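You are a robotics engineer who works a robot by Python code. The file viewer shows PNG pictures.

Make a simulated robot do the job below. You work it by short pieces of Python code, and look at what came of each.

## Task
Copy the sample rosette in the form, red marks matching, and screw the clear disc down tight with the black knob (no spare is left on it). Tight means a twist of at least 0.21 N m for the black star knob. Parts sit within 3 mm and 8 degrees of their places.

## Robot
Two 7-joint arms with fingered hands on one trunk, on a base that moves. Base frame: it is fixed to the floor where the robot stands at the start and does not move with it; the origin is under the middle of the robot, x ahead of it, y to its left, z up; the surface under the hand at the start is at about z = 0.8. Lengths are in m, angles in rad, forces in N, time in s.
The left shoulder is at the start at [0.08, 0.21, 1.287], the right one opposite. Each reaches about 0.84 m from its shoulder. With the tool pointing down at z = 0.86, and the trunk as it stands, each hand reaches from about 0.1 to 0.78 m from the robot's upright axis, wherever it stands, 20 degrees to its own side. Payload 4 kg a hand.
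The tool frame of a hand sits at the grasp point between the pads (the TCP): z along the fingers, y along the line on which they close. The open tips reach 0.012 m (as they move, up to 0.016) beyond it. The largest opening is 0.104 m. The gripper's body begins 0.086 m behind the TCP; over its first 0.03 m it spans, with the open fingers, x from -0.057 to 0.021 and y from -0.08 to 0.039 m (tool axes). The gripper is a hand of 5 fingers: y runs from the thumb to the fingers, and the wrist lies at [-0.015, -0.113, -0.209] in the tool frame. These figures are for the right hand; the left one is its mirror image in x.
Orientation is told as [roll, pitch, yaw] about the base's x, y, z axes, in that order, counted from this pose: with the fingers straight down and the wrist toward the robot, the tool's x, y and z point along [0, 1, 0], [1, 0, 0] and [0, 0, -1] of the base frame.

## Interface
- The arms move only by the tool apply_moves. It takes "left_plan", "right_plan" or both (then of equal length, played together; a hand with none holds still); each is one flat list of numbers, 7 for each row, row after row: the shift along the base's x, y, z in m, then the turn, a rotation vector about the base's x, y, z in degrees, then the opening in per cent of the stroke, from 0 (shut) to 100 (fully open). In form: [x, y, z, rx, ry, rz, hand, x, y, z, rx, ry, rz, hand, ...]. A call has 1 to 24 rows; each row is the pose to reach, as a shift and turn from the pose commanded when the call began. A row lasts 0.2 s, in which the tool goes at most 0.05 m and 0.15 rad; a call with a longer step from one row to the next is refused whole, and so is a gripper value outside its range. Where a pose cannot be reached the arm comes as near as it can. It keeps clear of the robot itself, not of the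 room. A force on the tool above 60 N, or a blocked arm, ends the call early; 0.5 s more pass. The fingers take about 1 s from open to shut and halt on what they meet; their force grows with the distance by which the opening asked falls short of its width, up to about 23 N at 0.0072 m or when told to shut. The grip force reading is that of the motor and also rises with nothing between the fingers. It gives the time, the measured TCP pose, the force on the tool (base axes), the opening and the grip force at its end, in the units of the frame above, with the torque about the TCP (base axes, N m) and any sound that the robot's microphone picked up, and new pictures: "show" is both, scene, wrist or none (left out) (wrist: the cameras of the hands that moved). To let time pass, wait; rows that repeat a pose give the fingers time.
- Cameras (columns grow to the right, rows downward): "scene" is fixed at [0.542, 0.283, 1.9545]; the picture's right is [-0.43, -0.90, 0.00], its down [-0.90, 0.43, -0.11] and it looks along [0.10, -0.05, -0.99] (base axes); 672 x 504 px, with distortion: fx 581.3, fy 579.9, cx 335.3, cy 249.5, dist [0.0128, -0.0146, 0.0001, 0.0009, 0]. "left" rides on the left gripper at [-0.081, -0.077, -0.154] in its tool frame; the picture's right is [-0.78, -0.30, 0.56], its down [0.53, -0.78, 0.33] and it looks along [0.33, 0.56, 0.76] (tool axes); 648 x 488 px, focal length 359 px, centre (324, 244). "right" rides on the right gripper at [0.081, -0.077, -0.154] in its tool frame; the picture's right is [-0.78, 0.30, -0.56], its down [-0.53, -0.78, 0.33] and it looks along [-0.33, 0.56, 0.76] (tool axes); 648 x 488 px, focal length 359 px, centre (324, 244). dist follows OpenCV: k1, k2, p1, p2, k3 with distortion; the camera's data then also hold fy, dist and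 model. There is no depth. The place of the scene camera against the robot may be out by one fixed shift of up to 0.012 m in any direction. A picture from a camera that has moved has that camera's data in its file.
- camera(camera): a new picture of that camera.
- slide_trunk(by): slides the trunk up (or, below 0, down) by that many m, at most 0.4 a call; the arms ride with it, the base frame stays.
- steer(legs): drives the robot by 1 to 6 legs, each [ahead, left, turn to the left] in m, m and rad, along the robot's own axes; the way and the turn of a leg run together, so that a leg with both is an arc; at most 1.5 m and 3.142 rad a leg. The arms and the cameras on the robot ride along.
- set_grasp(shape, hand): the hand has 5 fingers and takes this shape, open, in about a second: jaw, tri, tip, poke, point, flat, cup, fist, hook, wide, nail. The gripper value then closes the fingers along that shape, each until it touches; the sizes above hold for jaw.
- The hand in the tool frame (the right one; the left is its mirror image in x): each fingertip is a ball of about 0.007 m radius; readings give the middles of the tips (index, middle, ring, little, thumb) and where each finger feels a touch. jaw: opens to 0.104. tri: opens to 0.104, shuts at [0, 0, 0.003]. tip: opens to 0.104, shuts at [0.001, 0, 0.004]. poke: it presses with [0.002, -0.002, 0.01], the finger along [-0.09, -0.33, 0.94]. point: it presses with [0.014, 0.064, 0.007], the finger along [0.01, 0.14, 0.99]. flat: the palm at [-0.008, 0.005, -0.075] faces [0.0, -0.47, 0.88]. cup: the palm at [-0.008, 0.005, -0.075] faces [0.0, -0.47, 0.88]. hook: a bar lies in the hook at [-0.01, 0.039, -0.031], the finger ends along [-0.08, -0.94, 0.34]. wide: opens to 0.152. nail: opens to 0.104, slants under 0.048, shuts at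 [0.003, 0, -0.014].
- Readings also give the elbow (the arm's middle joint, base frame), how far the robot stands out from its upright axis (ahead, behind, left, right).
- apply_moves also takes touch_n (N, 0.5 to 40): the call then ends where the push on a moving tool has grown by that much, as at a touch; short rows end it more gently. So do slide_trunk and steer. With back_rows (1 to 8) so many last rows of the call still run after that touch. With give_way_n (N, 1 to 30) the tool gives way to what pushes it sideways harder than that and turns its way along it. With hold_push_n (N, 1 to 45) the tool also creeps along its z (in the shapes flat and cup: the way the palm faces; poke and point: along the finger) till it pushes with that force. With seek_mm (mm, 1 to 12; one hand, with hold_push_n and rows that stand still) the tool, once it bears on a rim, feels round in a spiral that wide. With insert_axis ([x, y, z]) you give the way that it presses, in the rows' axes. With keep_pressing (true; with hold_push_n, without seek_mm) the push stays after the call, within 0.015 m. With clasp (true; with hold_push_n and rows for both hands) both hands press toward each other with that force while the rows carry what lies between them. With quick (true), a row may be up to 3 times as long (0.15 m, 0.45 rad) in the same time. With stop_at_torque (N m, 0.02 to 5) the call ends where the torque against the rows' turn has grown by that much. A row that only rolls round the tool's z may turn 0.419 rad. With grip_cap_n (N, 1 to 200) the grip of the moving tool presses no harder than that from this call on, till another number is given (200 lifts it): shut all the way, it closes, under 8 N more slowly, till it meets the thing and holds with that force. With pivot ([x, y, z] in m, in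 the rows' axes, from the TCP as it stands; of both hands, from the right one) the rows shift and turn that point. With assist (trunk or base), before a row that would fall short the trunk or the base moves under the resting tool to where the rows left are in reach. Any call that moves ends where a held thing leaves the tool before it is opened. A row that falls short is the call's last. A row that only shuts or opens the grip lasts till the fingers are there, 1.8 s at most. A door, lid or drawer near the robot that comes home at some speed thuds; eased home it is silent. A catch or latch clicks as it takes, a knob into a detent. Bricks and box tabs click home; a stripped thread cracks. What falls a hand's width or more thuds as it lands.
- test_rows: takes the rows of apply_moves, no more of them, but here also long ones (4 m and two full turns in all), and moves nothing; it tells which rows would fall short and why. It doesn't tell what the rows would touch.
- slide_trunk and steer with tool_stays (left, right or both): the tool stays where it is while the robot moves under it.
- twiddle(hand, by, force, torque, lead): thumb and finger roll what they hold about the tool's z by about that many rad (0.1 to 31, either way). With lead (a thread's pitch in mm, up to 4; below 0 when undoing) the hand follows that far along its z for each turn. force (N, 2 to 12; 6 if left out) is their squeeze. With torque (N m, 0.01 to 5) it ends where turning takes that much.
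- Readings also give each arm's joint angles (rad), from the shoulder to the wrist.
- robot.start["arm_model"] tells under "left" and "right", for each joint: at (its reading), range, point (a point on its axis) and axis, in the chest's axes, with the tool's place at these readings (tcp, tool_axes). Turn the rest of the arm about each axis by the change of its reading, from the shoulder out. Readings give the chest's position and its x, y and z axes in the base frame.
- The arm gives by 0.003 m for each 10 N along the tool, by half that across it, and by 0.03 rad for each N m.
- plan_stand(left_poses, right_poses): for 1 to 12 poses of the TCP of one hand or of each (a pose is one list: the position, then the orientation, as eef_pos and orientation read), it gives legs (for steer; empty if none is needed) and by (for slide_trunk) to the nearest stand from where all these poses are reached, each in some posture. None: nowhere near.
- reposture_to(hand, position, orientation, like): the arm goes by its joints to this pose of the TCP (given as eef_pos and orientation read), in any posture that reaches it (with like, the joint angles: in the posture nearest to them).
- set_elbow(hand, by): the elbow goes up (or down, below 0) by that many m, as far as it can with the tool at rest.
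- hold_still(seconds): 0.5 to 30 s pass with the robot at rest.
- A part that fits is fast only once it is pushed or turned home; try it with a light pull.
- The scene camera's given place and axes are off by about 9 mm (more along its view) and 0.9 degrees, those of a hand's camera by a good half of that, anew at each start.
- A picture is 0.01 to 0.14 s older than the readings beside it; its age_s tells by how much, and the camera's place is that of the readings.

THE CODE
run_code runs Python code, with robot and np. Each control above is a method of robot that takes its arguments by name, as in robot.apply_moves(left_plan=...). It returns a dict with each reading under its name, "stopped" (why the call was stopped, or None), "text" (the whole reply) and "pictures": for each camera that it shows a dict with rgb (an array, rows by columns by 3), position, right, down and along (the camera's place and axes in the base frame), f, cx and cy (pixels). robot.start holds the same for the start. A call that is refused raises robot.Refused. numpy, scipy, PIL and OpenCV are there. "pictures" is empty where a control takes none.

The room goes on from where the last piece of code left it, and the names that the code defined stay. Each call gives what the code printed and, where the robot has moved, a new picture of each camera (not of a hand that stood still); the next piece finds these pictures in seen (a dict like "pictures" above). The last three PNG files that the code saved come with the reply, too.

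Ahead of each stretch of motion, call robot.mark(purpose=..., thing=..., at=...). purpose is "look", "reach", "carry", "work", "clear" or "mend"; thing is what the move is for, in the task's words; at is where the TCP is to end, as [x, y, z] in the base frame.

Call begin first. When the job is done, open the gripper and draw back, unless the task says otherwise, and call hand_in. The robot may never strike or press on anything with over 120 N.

Request:
begin()

```text
The code runs in /workdir/runs/start0.
t: 0.0
left_eef_pos: [0.4378, 0.1457, 1.0723]
left_orientation: [0.002, 0.0, -0.002]
left_contact_force: [-0.6, 0.1, -0.9]
left_ft_torque: [0.0, 0.03, 0.01]
left_grip_width: 0.1035
left_finger_force: 0.1
left_shape: jaw
left_fingertips: [[-0.0063, 0.0581, 0.0034], [0.0107, 0.0587, 0.0036], [0.0279, 0.0601, 0.0004], [0.0437, 0.0568, -0.0182], [-0.0003, -0.0593, 0.0014]]
left_joint angles: [-0.101, 0.471, -0.115, 2.161, -0.087, -1.995, 0.157]
left_elbow: [0.1978, 0.1995, 1.0081]
right_eef_pos: [0.5087, -0.1876, 1.0629]
right_orientation: [0.0, 0.001, 0.002]
right_contact_force: [-0.5, 0.0, -0.6]
right_ft_torque: [-0.04, 0.01, 0.04]
right_grip_width: 0.1032
right_finger_force: 0.0
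right_shape: jaw
right_fingertips: [[0.0056, 0.0578, 0.0029], [-0.0111, 0.0588, 0.0039], [-0.0281, 0.059, 0.0002], [-0.0427, 0.0572, -0.0191], [0.0002, -0.0598, 0.0012]]
right_joint angles: [0.061, 0.569, -0.099, 1.913, 0.03, -1.833, 0.059]
right_elbow: [0.2225, -0.2207, 1.0229]
trunk travel left (down, up): [-0.662, 0.178]
robot x, y, heading: [0.0038, -0.0029, 0.0]
stands out: [0.585, 0.27, 0.281, 0.279]
chest position: [0.0027, -0.0003, 1.2873]
chest axes: [[1.0, 0.0, -0.0024], [0.0, 1.0, 0.0001], [0.0024, -0.0001, 1.0]]
at 0 s; pictures: scene, right, left
```

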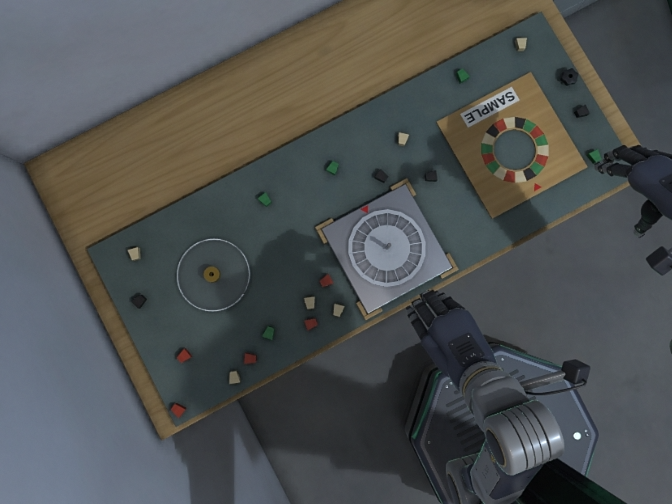

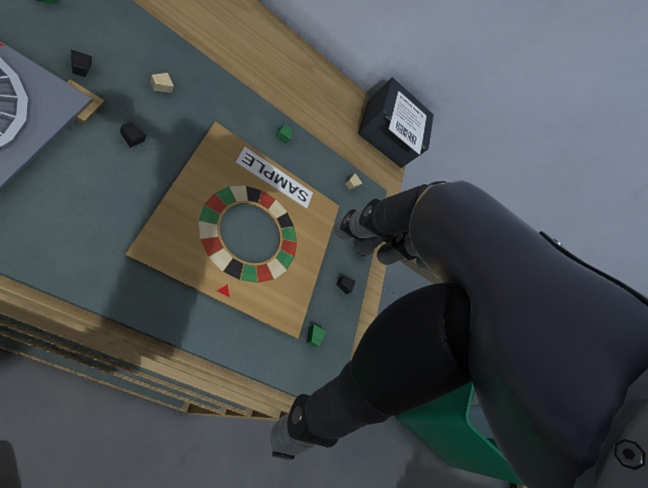

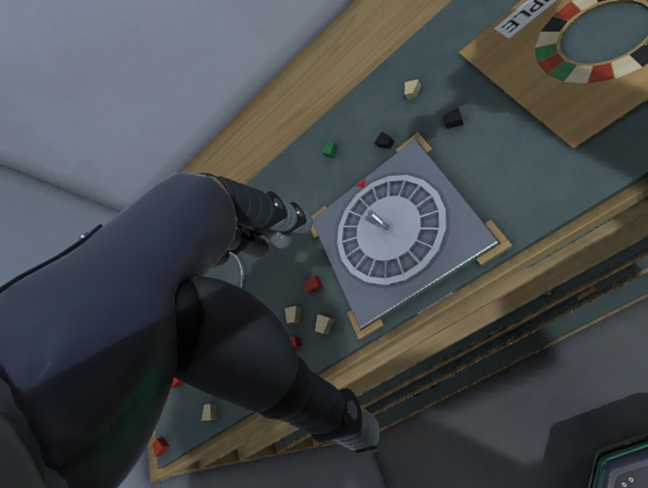

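```python
import numpy as np, cv2, json
from PIL import Image
S=robot.start
print(S.keys())
for k,v in S['pictures'].items():
    print(k,{a:(b if a!='rgb' else b.shape) for a,b in v.items()})
print(S['arm_model'])
def crop(img,x0,y0,x1,y1,s,name,grid=None):
    im=cv2.resize(img[y0:y1,x0:x1],None,fx=s,fy=s,interpolation=cv2.INTER_CUBIC)
    Image.fromarray(im).save(name)
sc=S['pictures']['scene']['rgb']
crop(sc,420,10,650,230,5,'a.png')
crop(sc,280,130,480,340,5,'b.png')
crop(S['pictures']['right']['rgb'],120,100,400,360,4,'c.png')
```

```text
dict_keys(['stopped', 'text', 't', 'left_eef_pos', 'left_orientation', 'left_contact_force', 'left_ft_torque', 'left_grip_width', 'left_finger_force', 'left_shape', 'left_fingertips', 'left_joint angles', 'left_elbow', 'right_eef_pos', 'right_orientation', 'right_contact_force', 'right_ft_torque', 'right_grip_width', 'right_finger_force', 'right_shape', 'right_fingertips', 'right_joint angles', 'right_elbow', 'trunk travel left (down, up)', 'robot x, y, heading', 'stands out', 'chest position', 'chest axes', 'pictures', 'arm_model'])
scene {'position': array([0.542 , 0.283 , 1.9545]), 'right': array([-0.4335, -0.9012,  0.    ]), 'down': array([-0.8955,  0.4307, -0.1125]), 'along': array([ 0.1013, -0.0487, -0.9937]), 'f': 581.3, 'cx': 335.3, 'cy': 249.5, 'fy': 579.9, 'dist': array([ 0.0128, -0.0146,  0.0001,  0.0009,  0.    ]), 'model': 'radial', 'age_s': 0.064, 'rgb': (504, 672, 3)}
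right {'position': array([ 0.432 , -0.1063,  1.215 ]), 'right': array([ 0.2979, -0.7749,  0.5575]), 'down': array([-0.7756, -0.537 , -0.332 ]), 'along': array([ 0.5566, -0.3335, -0.761 ]), 'f': 359.3, 'cx': 324.0, 'cy': 244.0, 'age_s': 0.029, 'rgb': (488, 648, 3)}
left {'position': array([0.3625, 0.0625, 1.2263]), 'right': array([-0.2956, -0.777 , -0.5558]), 'down': array([-0.7765,  0.5343, -0.334 ]), 'along': array([ 0.5564,  0.3329, -0.7613]), 'f': 359.3, 'cx': 324.0, 'cy': 244.0, 'age_s': 0.038, 'rgb': (488, 648, 3)}
{'left': {'at': [-0.10105, 0.47141, -0.11432, 2.16142, -0.08796, -1.99456, 0.15743], 'range': [[-1.8675, 1.8675], [-1.15192, 2.16421], [-2.56563, 2.56563], [0.03491, 2.56563], [-2.86234, 2.86234], [-2.00713, 2.00713], [-3.00197, 3.00197]], 'point': [[0.0768, 0.2101, 0.0703], [0.077, 0.2101, 0.0003], [0.1178, 0.206, -0.0798], [0.1958, 0.2004, -0.2758], [0.2235, 0.1897, -0.1823], [0.319, 0.1606, -0.0044], [0.3614, 0.1606, -0.0602]], 'axis': [[-0.0024, 0.0001, 1.0], [-0.1009, -0.9949, -0.0001], [-0.454, 0.0459, 0.8898], [-0.2012, -0.9782, -0.0522], [-0.4682, 0.1429, -0.872], [-0.1249, -0.9876, -0.0947], [-0.6049, 0.0001, 0.7963]], 'slides': [False, False, False, False, False, False, False], 'tcp': [0.4333, 0.1456, -0.2132], 'tool_axes': [[0.0, 1.0, -0.0001], [1.0, 0.0, 0.0038], [0.0038, -0.0001, -1.0]]}, 'right': {'at': [0.06039, 0.5688, -0.09966, 1.91358, 0.02985, -1.83294, 0.05917], 'range': [[-1.8675, 1.8675], [-1.15192, 2.16421], [-2.56563, 2.56563], [0.03491, 2.56563], [-2.86234, 2.86234], [-2.00713, 2.00713], [-3.00197, 3.00197]], 'point': [[0.0768, -0.2099, 0.0703], [0.077, -0.2099, 0.0003], [0.1255, -0.2128, -0.0754], [0.222, -0.2206, -0.2628], [0.2649, -0.2149, -0.1748], [0.3895, -0.2033, -0.0138], [0.4319, -0.2032, -0.0695]], 'axis': [[0.0024, -0.0001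, -1.0], [-0.0603, -0.9982, 0.0], [0.5397, -0.0326, -0.8412], [0.0235, -0.9983, 0.0537], [0.6112, 0.0569, 0.7895], [0.0471, -0.9983, 0.0355], [0.6048, 0.0002, -0.7964]], 'slides': [False, False, False, False, False, False, False], 'tcp': [0.5038, -0.1882, -0.2226], 'tool_axes': [[0.0, 1.0, 0.0002], [1.0, 0.0, 0.0037], [0.0037, 0.0002, -1.0]]}}
at 0 s; pictures: a.png, b.png, c.png
```

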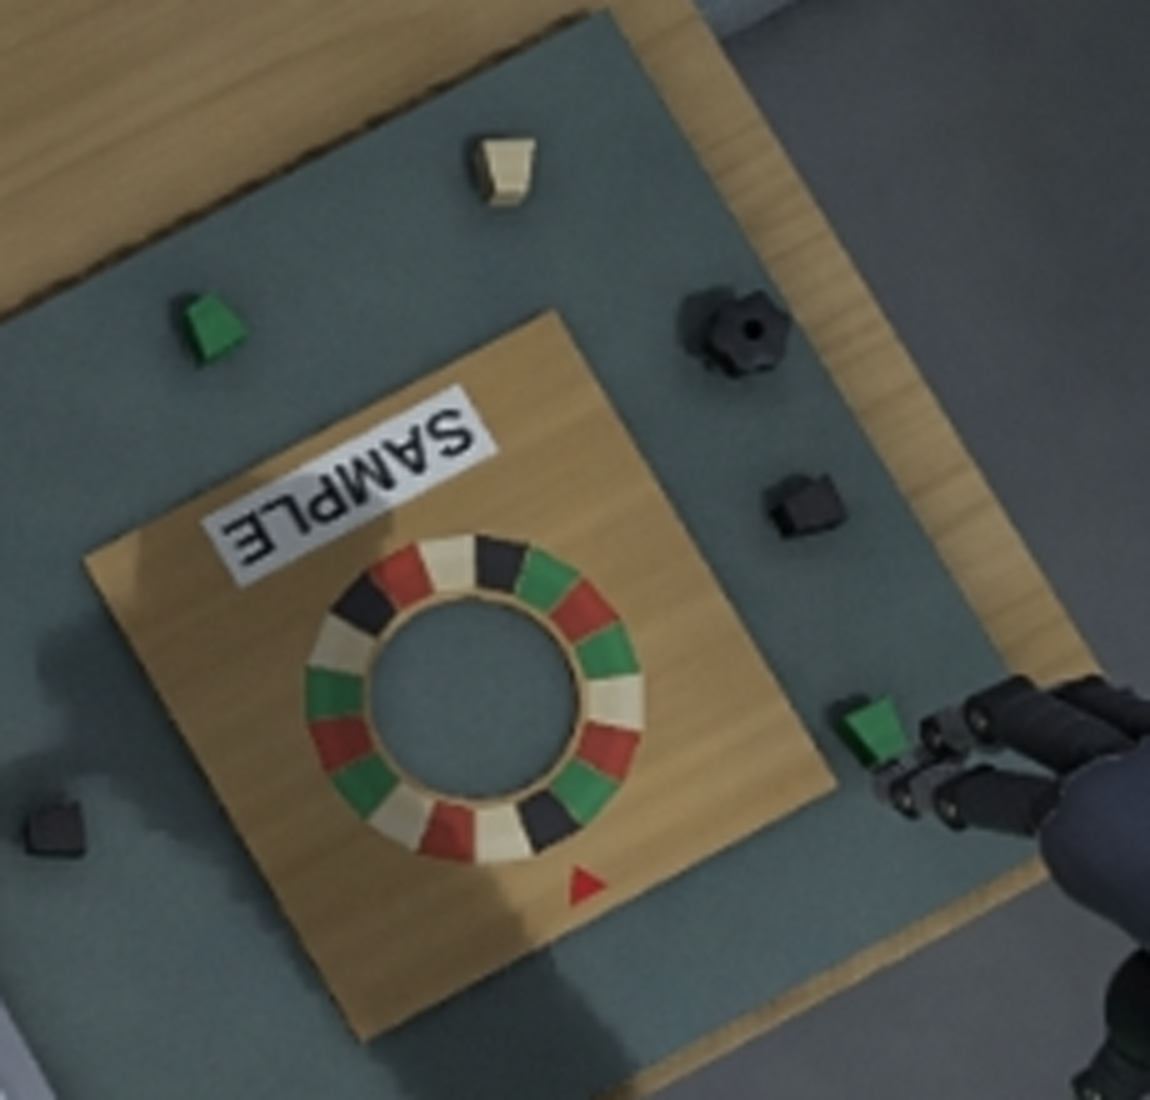

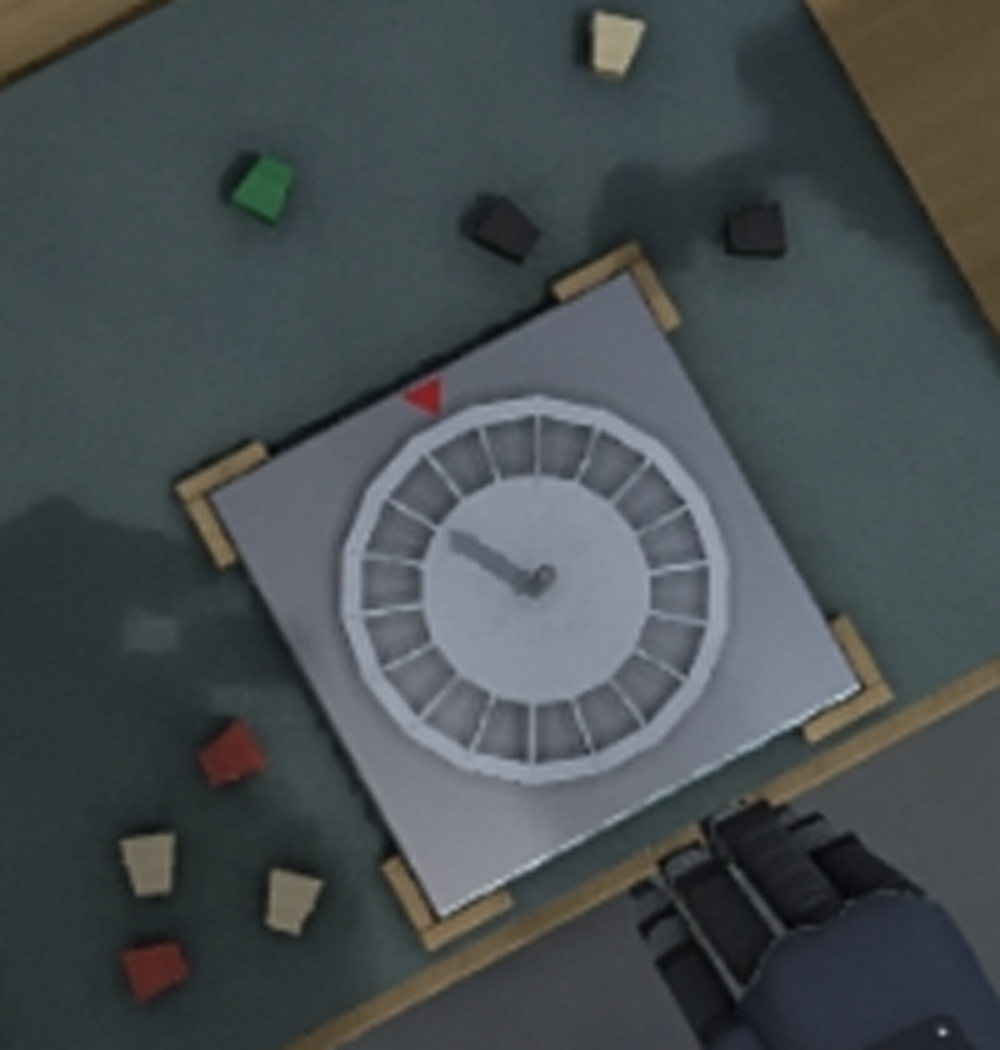

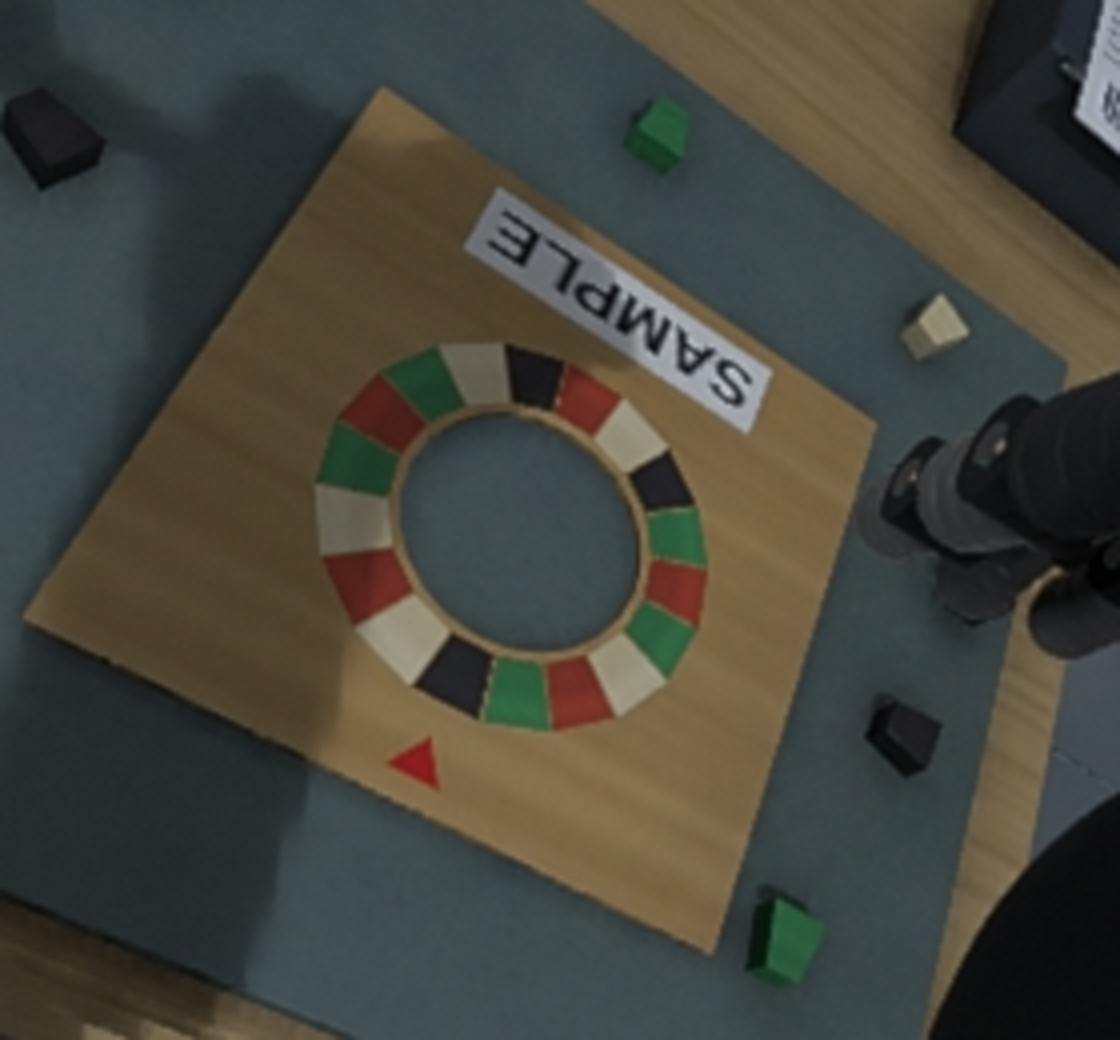

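```python
crop(sc,80,170,350,440,4,'a.png')
crop(S['pictures']['left']['rgb'],270,60,530,360,4,'b.png')
crop(sc,160,220,270,330,9,'c.png')
```

```text
at 0 s; pictures: a.png, b.png, c.png
```

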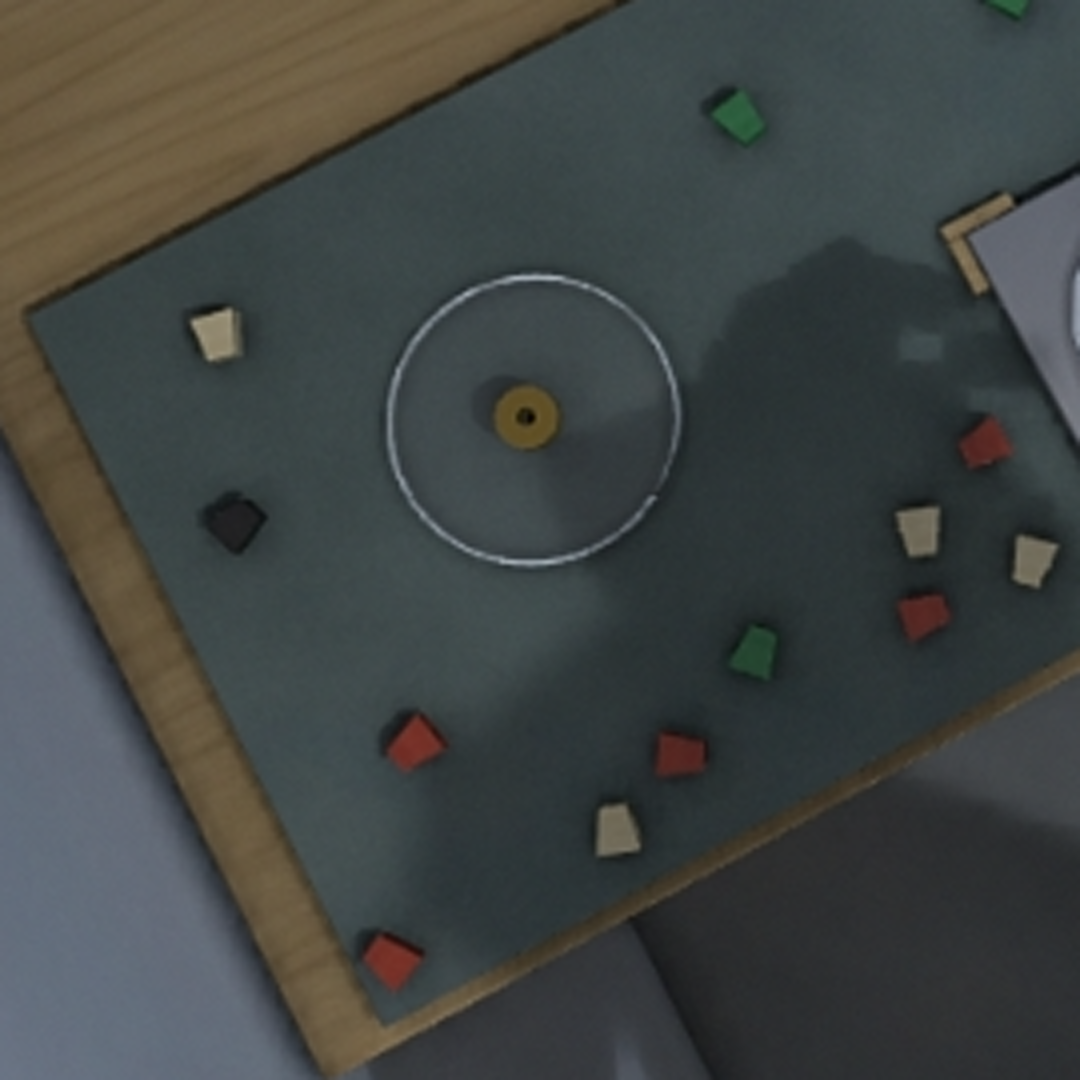

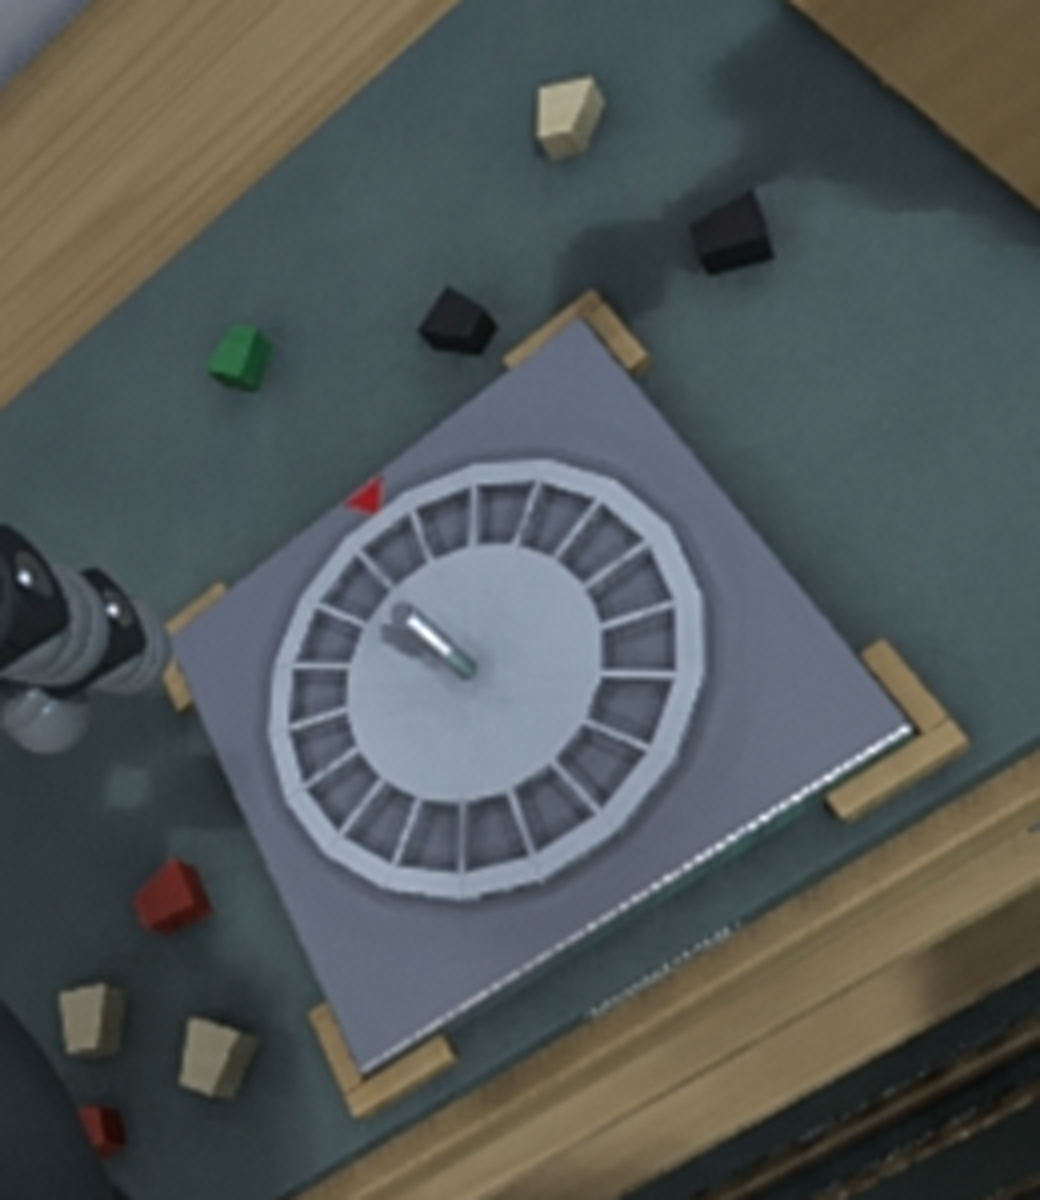

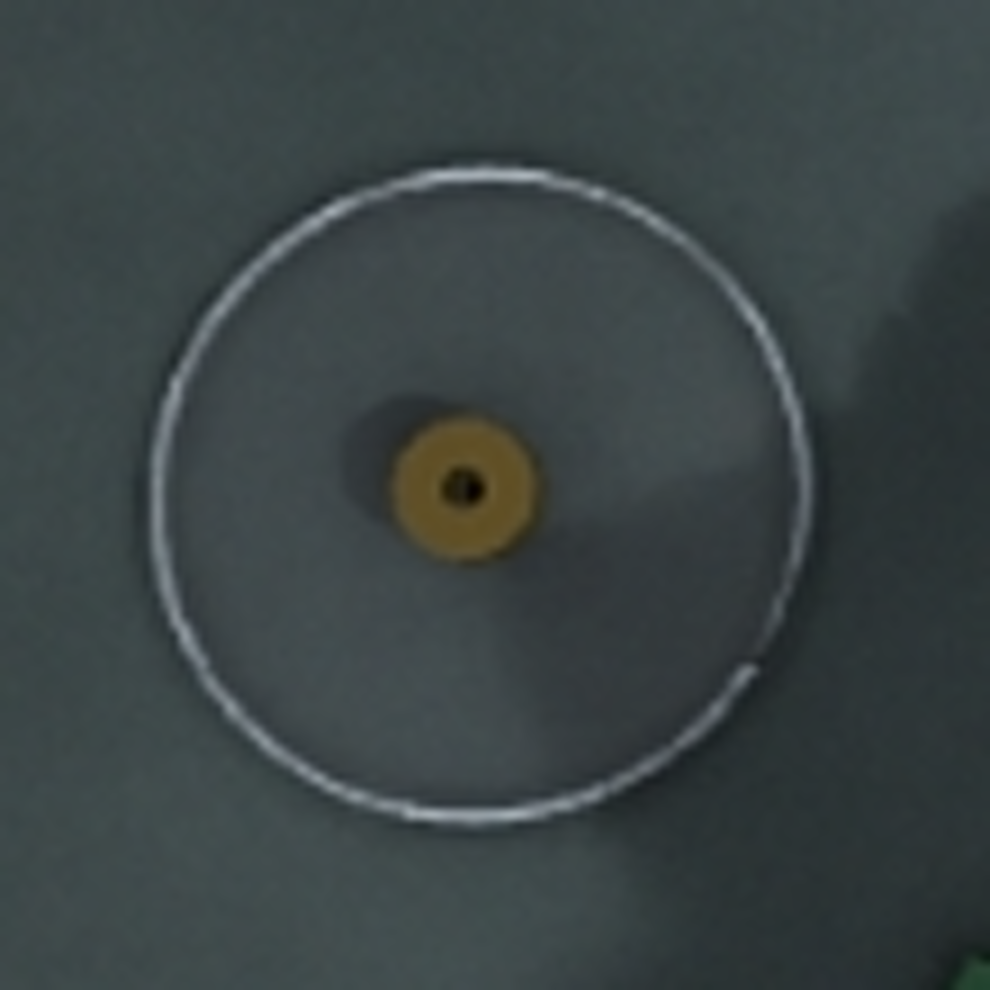

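```python
from scipy.spatial.transform import Rotation as Rot
from scipy.optimize import least_squares
def camR(c): return np.array([c['right'],c['down'],c['along']],float)
def camK(c): return np.array([[c['f'],0,c['cx']],[0,c.get('fy',c['f']),c['cy']],[0,0,1.]])
def ray(c,uv):
    uv=np.array(uv,float).reshape(-1,1,2)
    d=c.get('dist',np.zeros(5))
    n=cv2.undistortPoints(uv,camK(c),np.array(d,float)).reshape(-1,2)
    v=np.c_[n,np.ones(len(n))]@camR(c)
    return v/np.linalg.norm(v,axis=1,keepdims=True)
def onz(c,uv,z):
    v=ray(c,uv); p=np.array(c['position'])
    t=(z-p[2])/v[:,2]
    r=p+v*t[:,None]
    return r[0] if np.ndim(uv)==1 else r
def proj(c,P):
    P=np.array(P,float); one=P.ndim==1
    q=(P.reshape(-1,3)-np.array(c['position']))@camR(c).T
    x=q[:,0]/q[:,2]; y=q[:,1]/q[:,2]
    k1,k2,p1,p2,k3=c.get('dist',np.zeros(5))
    r2=x*x+y*y; f=1+k1*r2+k2*r2*r2+k3*r2**3
    xd=x*f+2*p1*x*y+p2*(r2+2*x*x); yd=y*f+p1*(r2+2*y*y)+2*p2*x*y
    o=np.c_[c['f']*xd+c['cx'],c.get('fy',c['f'])*yd+c['cy']]
    return o[0] if one else o
def tri(obs):
    A=np.zeros((3,3));b=np.zeros(3)
    for c,uv in obs:
        v=ray(c,uv)[0];M=np.eye(3)-np.outer(v,v);A+=M;b+=M@np.array(c['position'])
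    X=np.linalg.solve(A,b)
    return X,[np.round(proj(c,X)-np.array(uv),1) for c,uv in obs]
C0=S['pictures']
def cp(x0,y0,s,u,v): return (x0+(u+.5)/s-.5,y0+(v+.5)/s-.5)
pts={
'form c1':[(C0['scene'],cp(280,130,5,628,274)),(C0['left'],cp(270,60,4,581,320))],
'form c2':[(C0['scene'],cp(280,130,5,860,686)),(C0['left'],cp(270,60,4,912,728))],
'form c3':[(C0['scene'],cp(280,130,5,442,915)),(C0['left'],cp(270,60,4,362,1073))],
'form c4':[(C0['scene'],cp(280,130,5,210,496)),(C0['left'],cp(270,60,4,173,638))],
'post top':[(C0['scene'],cp(280,130,5,546,574)),(C0['left'],cp(270,60,4,405,613))],
'post base':[(C0['scene'],cp(280,130,5,535,588)),(C0['left'],cp(270,60,4,466,670))],
'mark':[(C0['scene'],cp(280,130,5,427,398)),(C0['left'],cp(270,60,4,367,498))],
'samp c1':[(C0['scene'],cp(420,10,5,84,559)),(C0['right'],cp(120,100,4,384,87))],
'samp c2':[(C0['scene'],cp(420,10,5,555,311)),(C0['right'],cp(120,100,4,877,425))],
'samp c3':[(C0['scene'],cp(420,10,5,837,785)),(C0['right'],cp(120,100,4,714,954))],
'samp c4':[(C0['scene'],cp(420,10,5,365,1042)),(C0['right'],cp(120,100,4,24,618))],
'black':[(C0['scene'],(431,176)),(C0['right'],(132,131)),(C0['left'],(452.5,116))],
'cream':[(C0['scene'],(403,138)),(C0['right'],(162,80)),(C0['left'],(411,87))],
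}
for k,o in pts.items():
    X,r=tri(o); print(k,np.round(X,4),r)
def rect(c,z,x0,x1,y0,y1,res,img=None):
    # picture up = +x, left = +y
    xs=np.arange(x1,x0,-res); ys=np.arange(y1,y0,-res)
    X,Y=np.meshgrid(xs,ys,indexing='ij')
    uv=proj(c,np.c_[X.ravel(),Y.ravel(),np.full(X.size,z)])
    return cv2.remap(c['rgb'] if img is None else img,uv[:,0].reshape(X.shape).astype(np.float32),uv[:,1].reshape(X.shape).astype(np.float32),cv2.INTER_CUBIC)
im=rect(C0['scene'],0.8,0.35,1.1,-0.35,0.85,0.001)
for x in np.arange(0.4,1.1,0.1): 
    r=int(round((1.1-x)/0.001)); cv2.line(im,(0,r),(12,r),(255,255,0),1); cv2.putText(im,'%.1f'%x,(14,r+4),0,0.4,(255,255,0))
for y in np.arange(-0.3,0.85,0.1): 
    r=int(round((0.85-y)/0.001)); cv2.line(im,(r,0),(r,12),(255,255,0),1); cv2.putText(im,'%.1f'%y,(r-10,24),0,0.4,(255,255,0))
Image.fromarray(im).save('a.png')
```

```text
form c1 [0.7129 0.0504 0.829 ] [array([-1.2,  1.1]), array([ 1.3, -1.8])]
form c2 [0.5272 0.0416 0.8257] [array([-1.1,  1.3]), array([ 1.8, -2.5])]
form c3 [0.5166 0.2267 0.8338] [array([-0.5,  1.8]), array([ 0.7, -2.7])]
form c4 [0.7036 0.2362 0.8309] [array([-0.6,  1.1]), array([ 0.6, -1.3])]
post top [0.6154 0.1394 0.881 ] [array([-1. ,  1.4]), array([ 1.2, -2.3])]
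post base [0.6152 0.1399 0.8369] [array([-1. ,  1.6]), array([ 1.2, -2.4])]
mark [0.7015 0.1439 0.8332] [array([-1. ,  1.3]), array([ 1. , -1.8])]
samp c1 [ 0.8043 -0.0684  0.8047] [array([-1.5,  2.4]), array([4. , 0.1])]
samp c2 [ 0.8176 -0.2923  0.8011] [array([-1.7,  1.3]), array([2.3, 0.6])]
samp c3 [ 0.5916 -0.3091  0.7896] [array([-1. ,  0.7]), array([1.6, 0.4])]
samp c4 [ 0.576  -0.0795  0.8087] [array([-0.7,  2.6]), array([ 5.3, -1.7])]
black [ 0.7046 -0.0039  0.8233] [array([-0.9,  2.1]), array([ 4.9, -4.9]), array([3.5, 2. ])]
cream [0.7981 0.0126 0.8224] [array([-1.4,  2.6]), array([ 5.2, -4.8]), array([3.6, 2. ])]
at 0 s; pictures: a.png
```

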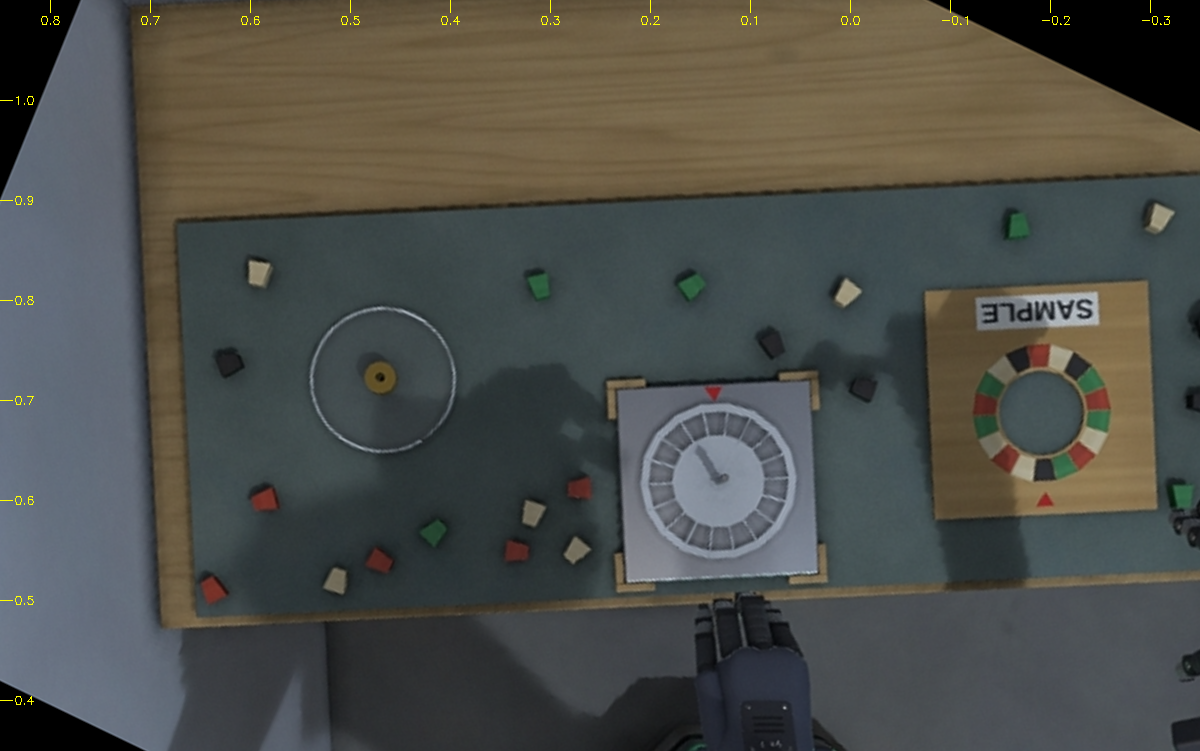

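```python
def gam(im,g=0.7): return (255*(im/255.)**g).astype(np.uint8)
L0=C0['left']['rgb'];R0=C0['right']['rgb']
def tile(img,u,v,h=20,s=10):
    u=int(round(u));v=int(round(v))
    p=cv2.copyMakeBorder(img,h,h,h,h,cv2.BORDER_CONSTANT)
    return cv2.resize(p[v:v+2*h,u:u+2*h],None,fx=s,fy=s,interpolation=cv2.INTER_CUBIC)
t=[tile(gam(L0),*p) for p in [(411,89),(453,118),(324,324),(313,284),(293,315),(329,149)]]
Image.fromarray(np.vstack([np.hstack(t[:3]),np.hstack(t[3:])])).save('a.png')
crop(L0,330,165,455,292,9,'b.png')
t=[tile(gam(R0),*p) for p in [(162,82),(133,134),(81,63),(316,335),(346,284),(365,245)]]
Image.fromarray(np.vstack([np.hstack(t[:3]),np.hstack(t[3:])])).save('c.png')
print(onz(C0['scene'],(240,405),0),onz(C0['scene'],(290,503),0))
```

```text
[4.13022744e-01 6.92253119e-01 2.22044605e-16] [6.29092985e-02 6.75608785e-01 2.22044605e-16]
at 0 s; pictures: a.png, b.png, c.png
```

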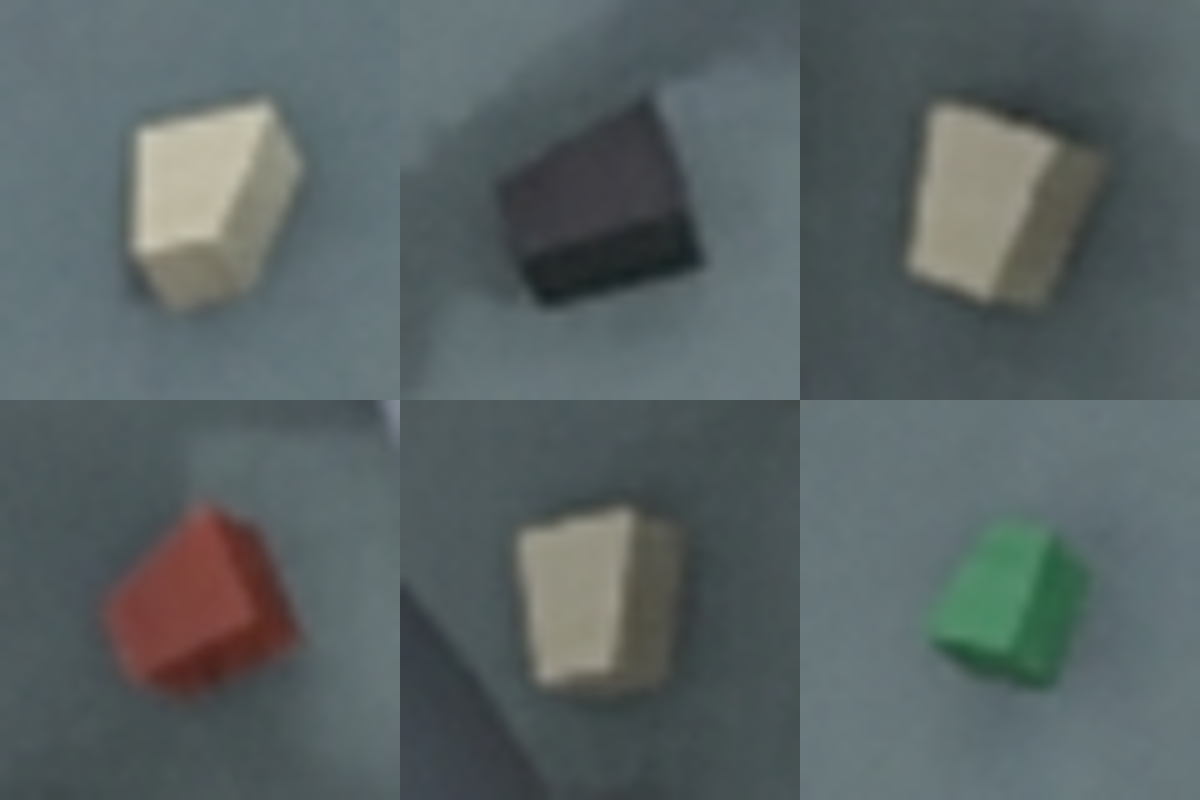

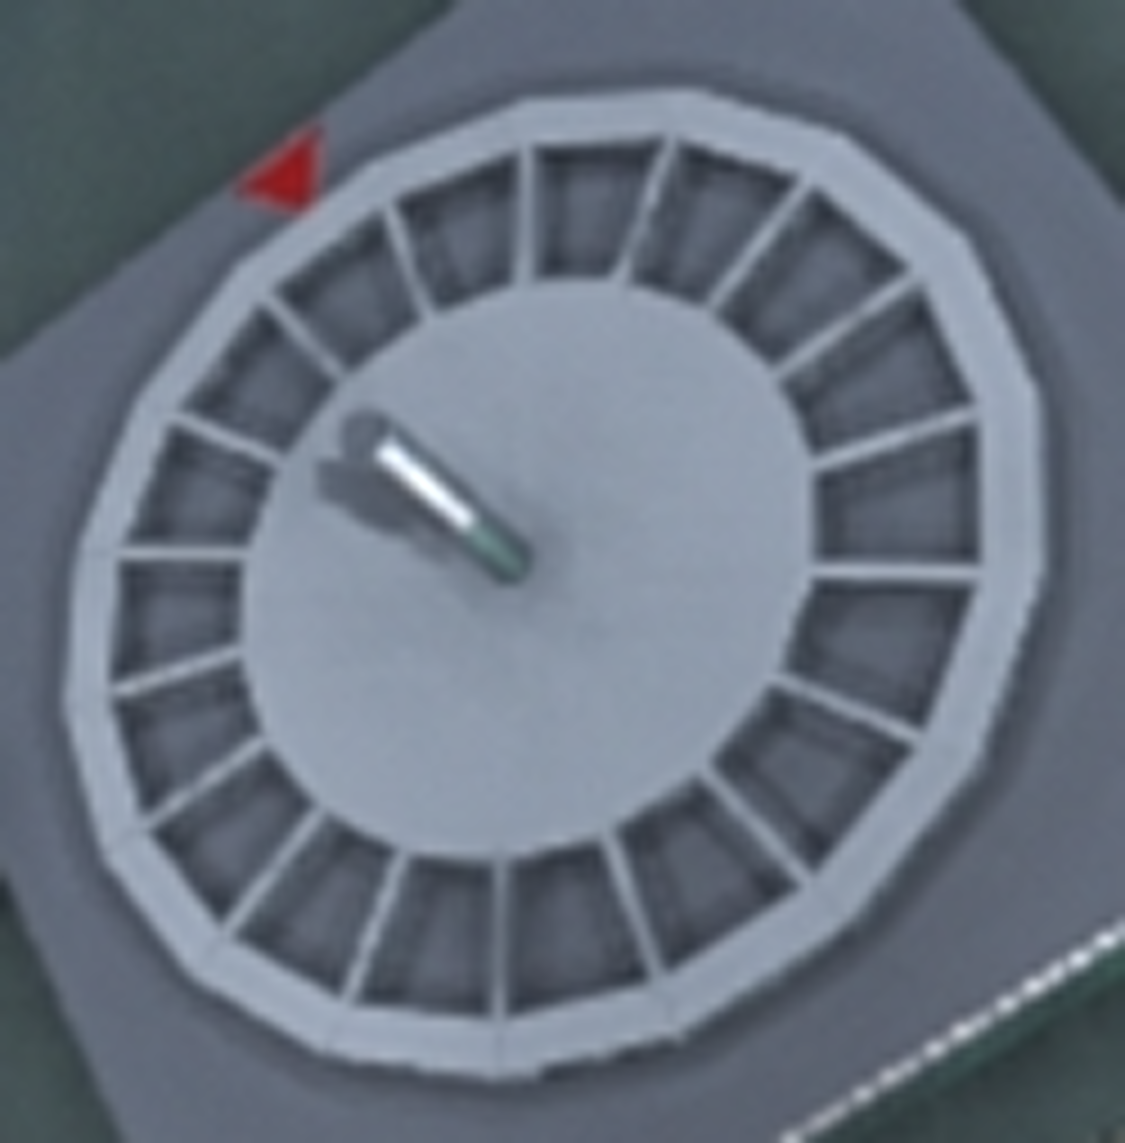

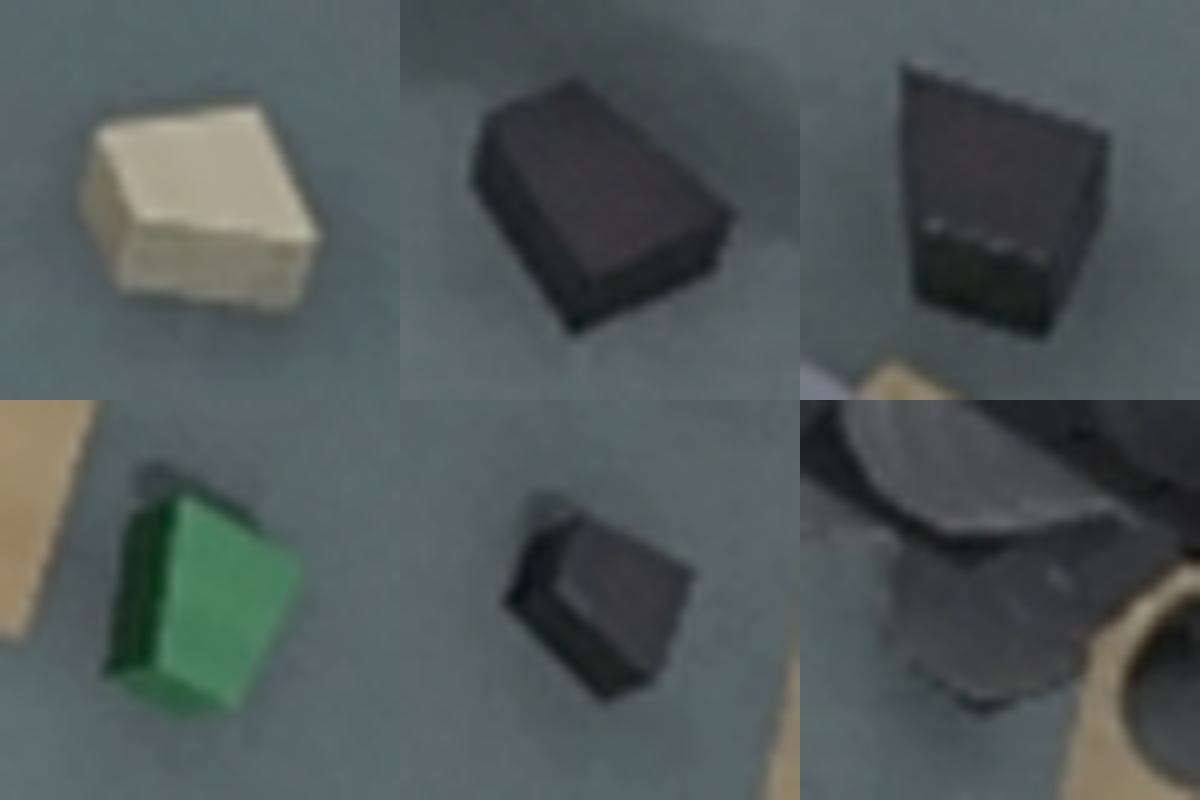

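```python
from scipy.special import erf
from scipy import ndimage as ndi
def Rz(a): c,s=np.cos(a),np.sin(a); return np.array([[c,-s,0],[s,c,0],[0,0,1.]])
# wedge frame: +x toward the wide (outer) face, origin at the middle of the TOP face (mid between the two parallel faces)
def wverts(d):
    L,wi,wo,H=d
    top=np.array([[L/2,-wo/2,0],[L/2,wo/2,0],[-L/2,wi/2,0],[-L/2,-wi/2,0]])
    return np.vstack([top,top-[0,0,H]])
WF=[(0,1,2,3),(0,4,5,1),(1,5,6,2),(2,6,7,3),(3,7,4,0),(7,6,5,4)]
def cover(poly,U,V,sig):
    a=0.5*np.sum(poly[:,0]*np.roll(poly[:,1],-1)-poly[:,1]*np.roll(poly[:,0],-1))
    c=np.ones_like(U,float); 
    for i in range(len(poly)):
        p,q=poly[i],poly[(i+1)%len(poly)]; e=q-p; n=np.array([-e[1],e[0]])/(np.linalg.norm(e)+1e-9)*np.sign(a)
        c=c*0.5*(1+erf(((U-p[0])*n[0]+(V-p[1])*n[1])/(sig*1.414)))
    return c
def vis_faces(c,W):
    o=[]
    for k,f in enumerate(WF):
        n=np.cross(W[f[1]]-W[f[0]],W[f[2]]-W[f[1]])
        if n@(np.array(c['position'])-W[f[0]])>0:o.append(k)
    return o
def photo_res(c,W,U,V,I,sig=0.6):
    uv=proj(c,W); hull=cv2.convexHull(uv.astype(np.float32)).reshape(-1,2).astype(float)
    tot=cover(hull,U,V,sig)
    cs=[cover(uv[list(WF[k])],U,V,sig)+1e-9 for k in vis_faces(c,W)]
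    s=sum(cs); cs=[x/s*tot for x in cs]
    u=(U-U.mean())/U.std();v=(V-V.mean())/V.std();bg=1-tot
    A=np.stack(cs+[bg,bg*u,bg*v],1)
    co=np.linalg.solve(A.T@A+1e-3*np.eye(A.shape[1]),A.T@I)
    return (A@co-I).ravel()
def patch(c,uv,r):
    h,w=c['rgb'].shape[:2]
    U,V=np.meshgrid(np.arange(int(uv[0]-r),int(uv[0]+r)+2),np.arange(int(uv[1]-r),int(uv[1]+r)+2))
    m=((U-uv[0])**2+(V-uv[1])**2<r*r)&(U>=0)&(V>=0)&(U<w)&(V<h)
    U=U[m];V=V[m]
    return U.astype(float),V.astype(float),c['rgb'][V,U].astype(float)
def wpose(x,y,z,a,d): return wverts(d)@Rz(a).T+[x,y,z]
def fit_photo(c,uv,z,d,r,angs=None,sig=0.6):
    U,V,I=patch(c,uv,r); P=onz(c,np.array(uv,float),z-d[3]/2); out=[]
    for a in (np.radians(np.arange(0,360,30)) if angs is None else angs):
        f=lambda p:photo_res(c,wpose(p[0]/1e3,p[1]/1e3,z,p[2]/100,d),U,V,I,sig)
        s=least_squares(f,[P[0]*1e3,P[1]*1e3,a*100],diff_step=None,x_scale=[1,1,10],max_nfev=25)
        out.append((s.cost,s.x[0]/1e3,s.x[1]/1e3,(np.degrees(s.x[2]/100)+180)%360-180))
    out.sort(); return out
D=(0.021,0.0135,0.021,0.016)
PIX={'R1':(326,281),'R2':(311,323),'R3':(250,358),'R4':(184,355),'R5':(178,409),
'C1':(521,44),'C2':(402,138),'C3':(310,302),'C4':(339,310),'C5':(234,377),'C6':(134,253),
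'G1':(462,75),'G2':(594,156),'G3':(332,167),'G4':(264,199),'G5':(269,332),
'K1':(582,111),'K2':(431,176),'K3':(380,175),'K4':(139,300)}
PC={}
for k,uv in PIX.items():
    o=fit_photo(C0['scene'],uv,0.828,D,11)
    alt=[x for x in o if abs((x[3]-o[0][3]+180)%360-180)>30][0]
    PC[k]=o[0][1:]
    print(k,np.round(o[0][1:],3),int(o[0][0]),'alt',round(alt[3]),int(alt[0]))
def drawW(im,c,W,off,s,col=(255,255,0)):
    uv=(proj(c,W)-off+0.5)*s-0.5
    for k in vis_faces(c,W):
        cv2.polylines(im,[np.round(uv[list(WF[k])]*16).astype(np.int32)],True,col,1,cv2.LINE_AA,4)
ts=[]
for k,uv in PIX.items():
    t=tile(gam(sc),*uv,h=12,s=10); x,y,a=PC[k]
    drawW(t,C0['scene'],wpose(x,y,0.828,np.radians(a),D),np.array(uv)-12,10); cv2.putText(t,k,(3,18),0,0.6,(255,255,255)); ts.append(t)
Image.fromarray(np.vstack([np.hstack(ts[i:i+5]) for i in range(0,20,5)])).save('a.png')
```

```text
R1 [  0.61    0.271 -90.137] 24679 alt 80 33246
R2 [ 0.55   0.332 80.062] 13816 alt -119 21609
R3 [ 0.539  0.465 62.046] 9286 alt -131 19883
R4 [  0.598   0.579 -74.219] 47966 alt 102 69303
R5 [   0.511    0.63  -152.647] 24394 alt 47 38833
C1 [  0.875  -0.296 -22.262] 33798 alt 82 110277
C2 [ 8.0100e-01  1.1000e-02 -3.5839e+01] 58863 alt 66 119338
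C3 [  0.585   0.316 -19.332] 27423 alt 80 96296
C4 [  0.549   0.274 -61.222] 126229 alt -149 135367
C5 [  0.52    0.508 164.173] 18901 alt -25 95186
C6 [  0.82    0.585 -10.137] 56043 alt -103 163286
G1 [ 8.68000e-01 -1.58000e-01 -1.75864e+02] 26451 alt -15 28424
G2 [   0.605   -0.318 -160.768] 75745 alt 0 78181
G3 [  0.808   0.16  125.263] 48845 alt -44 56454
G4 [ 0.807  0.31  16.087] 35253 alt 117 41321
G5 [  0.568   0.412 134.655] 11091 alt -121 18403
K1 [ 0.697 -0.34  64.164] 31395 alt 169 32159
K2 [ 7.09000e-01 -7.00000e-03 -1.11778e+02] 17451 alt 60 30625
K3 [ 0.755  0.083 21.851] 33834 alt -127 43229
K4 [  0.734   0.614 105.537] 30001 alt -56 32823
at 0 s; pictures: a.png
```

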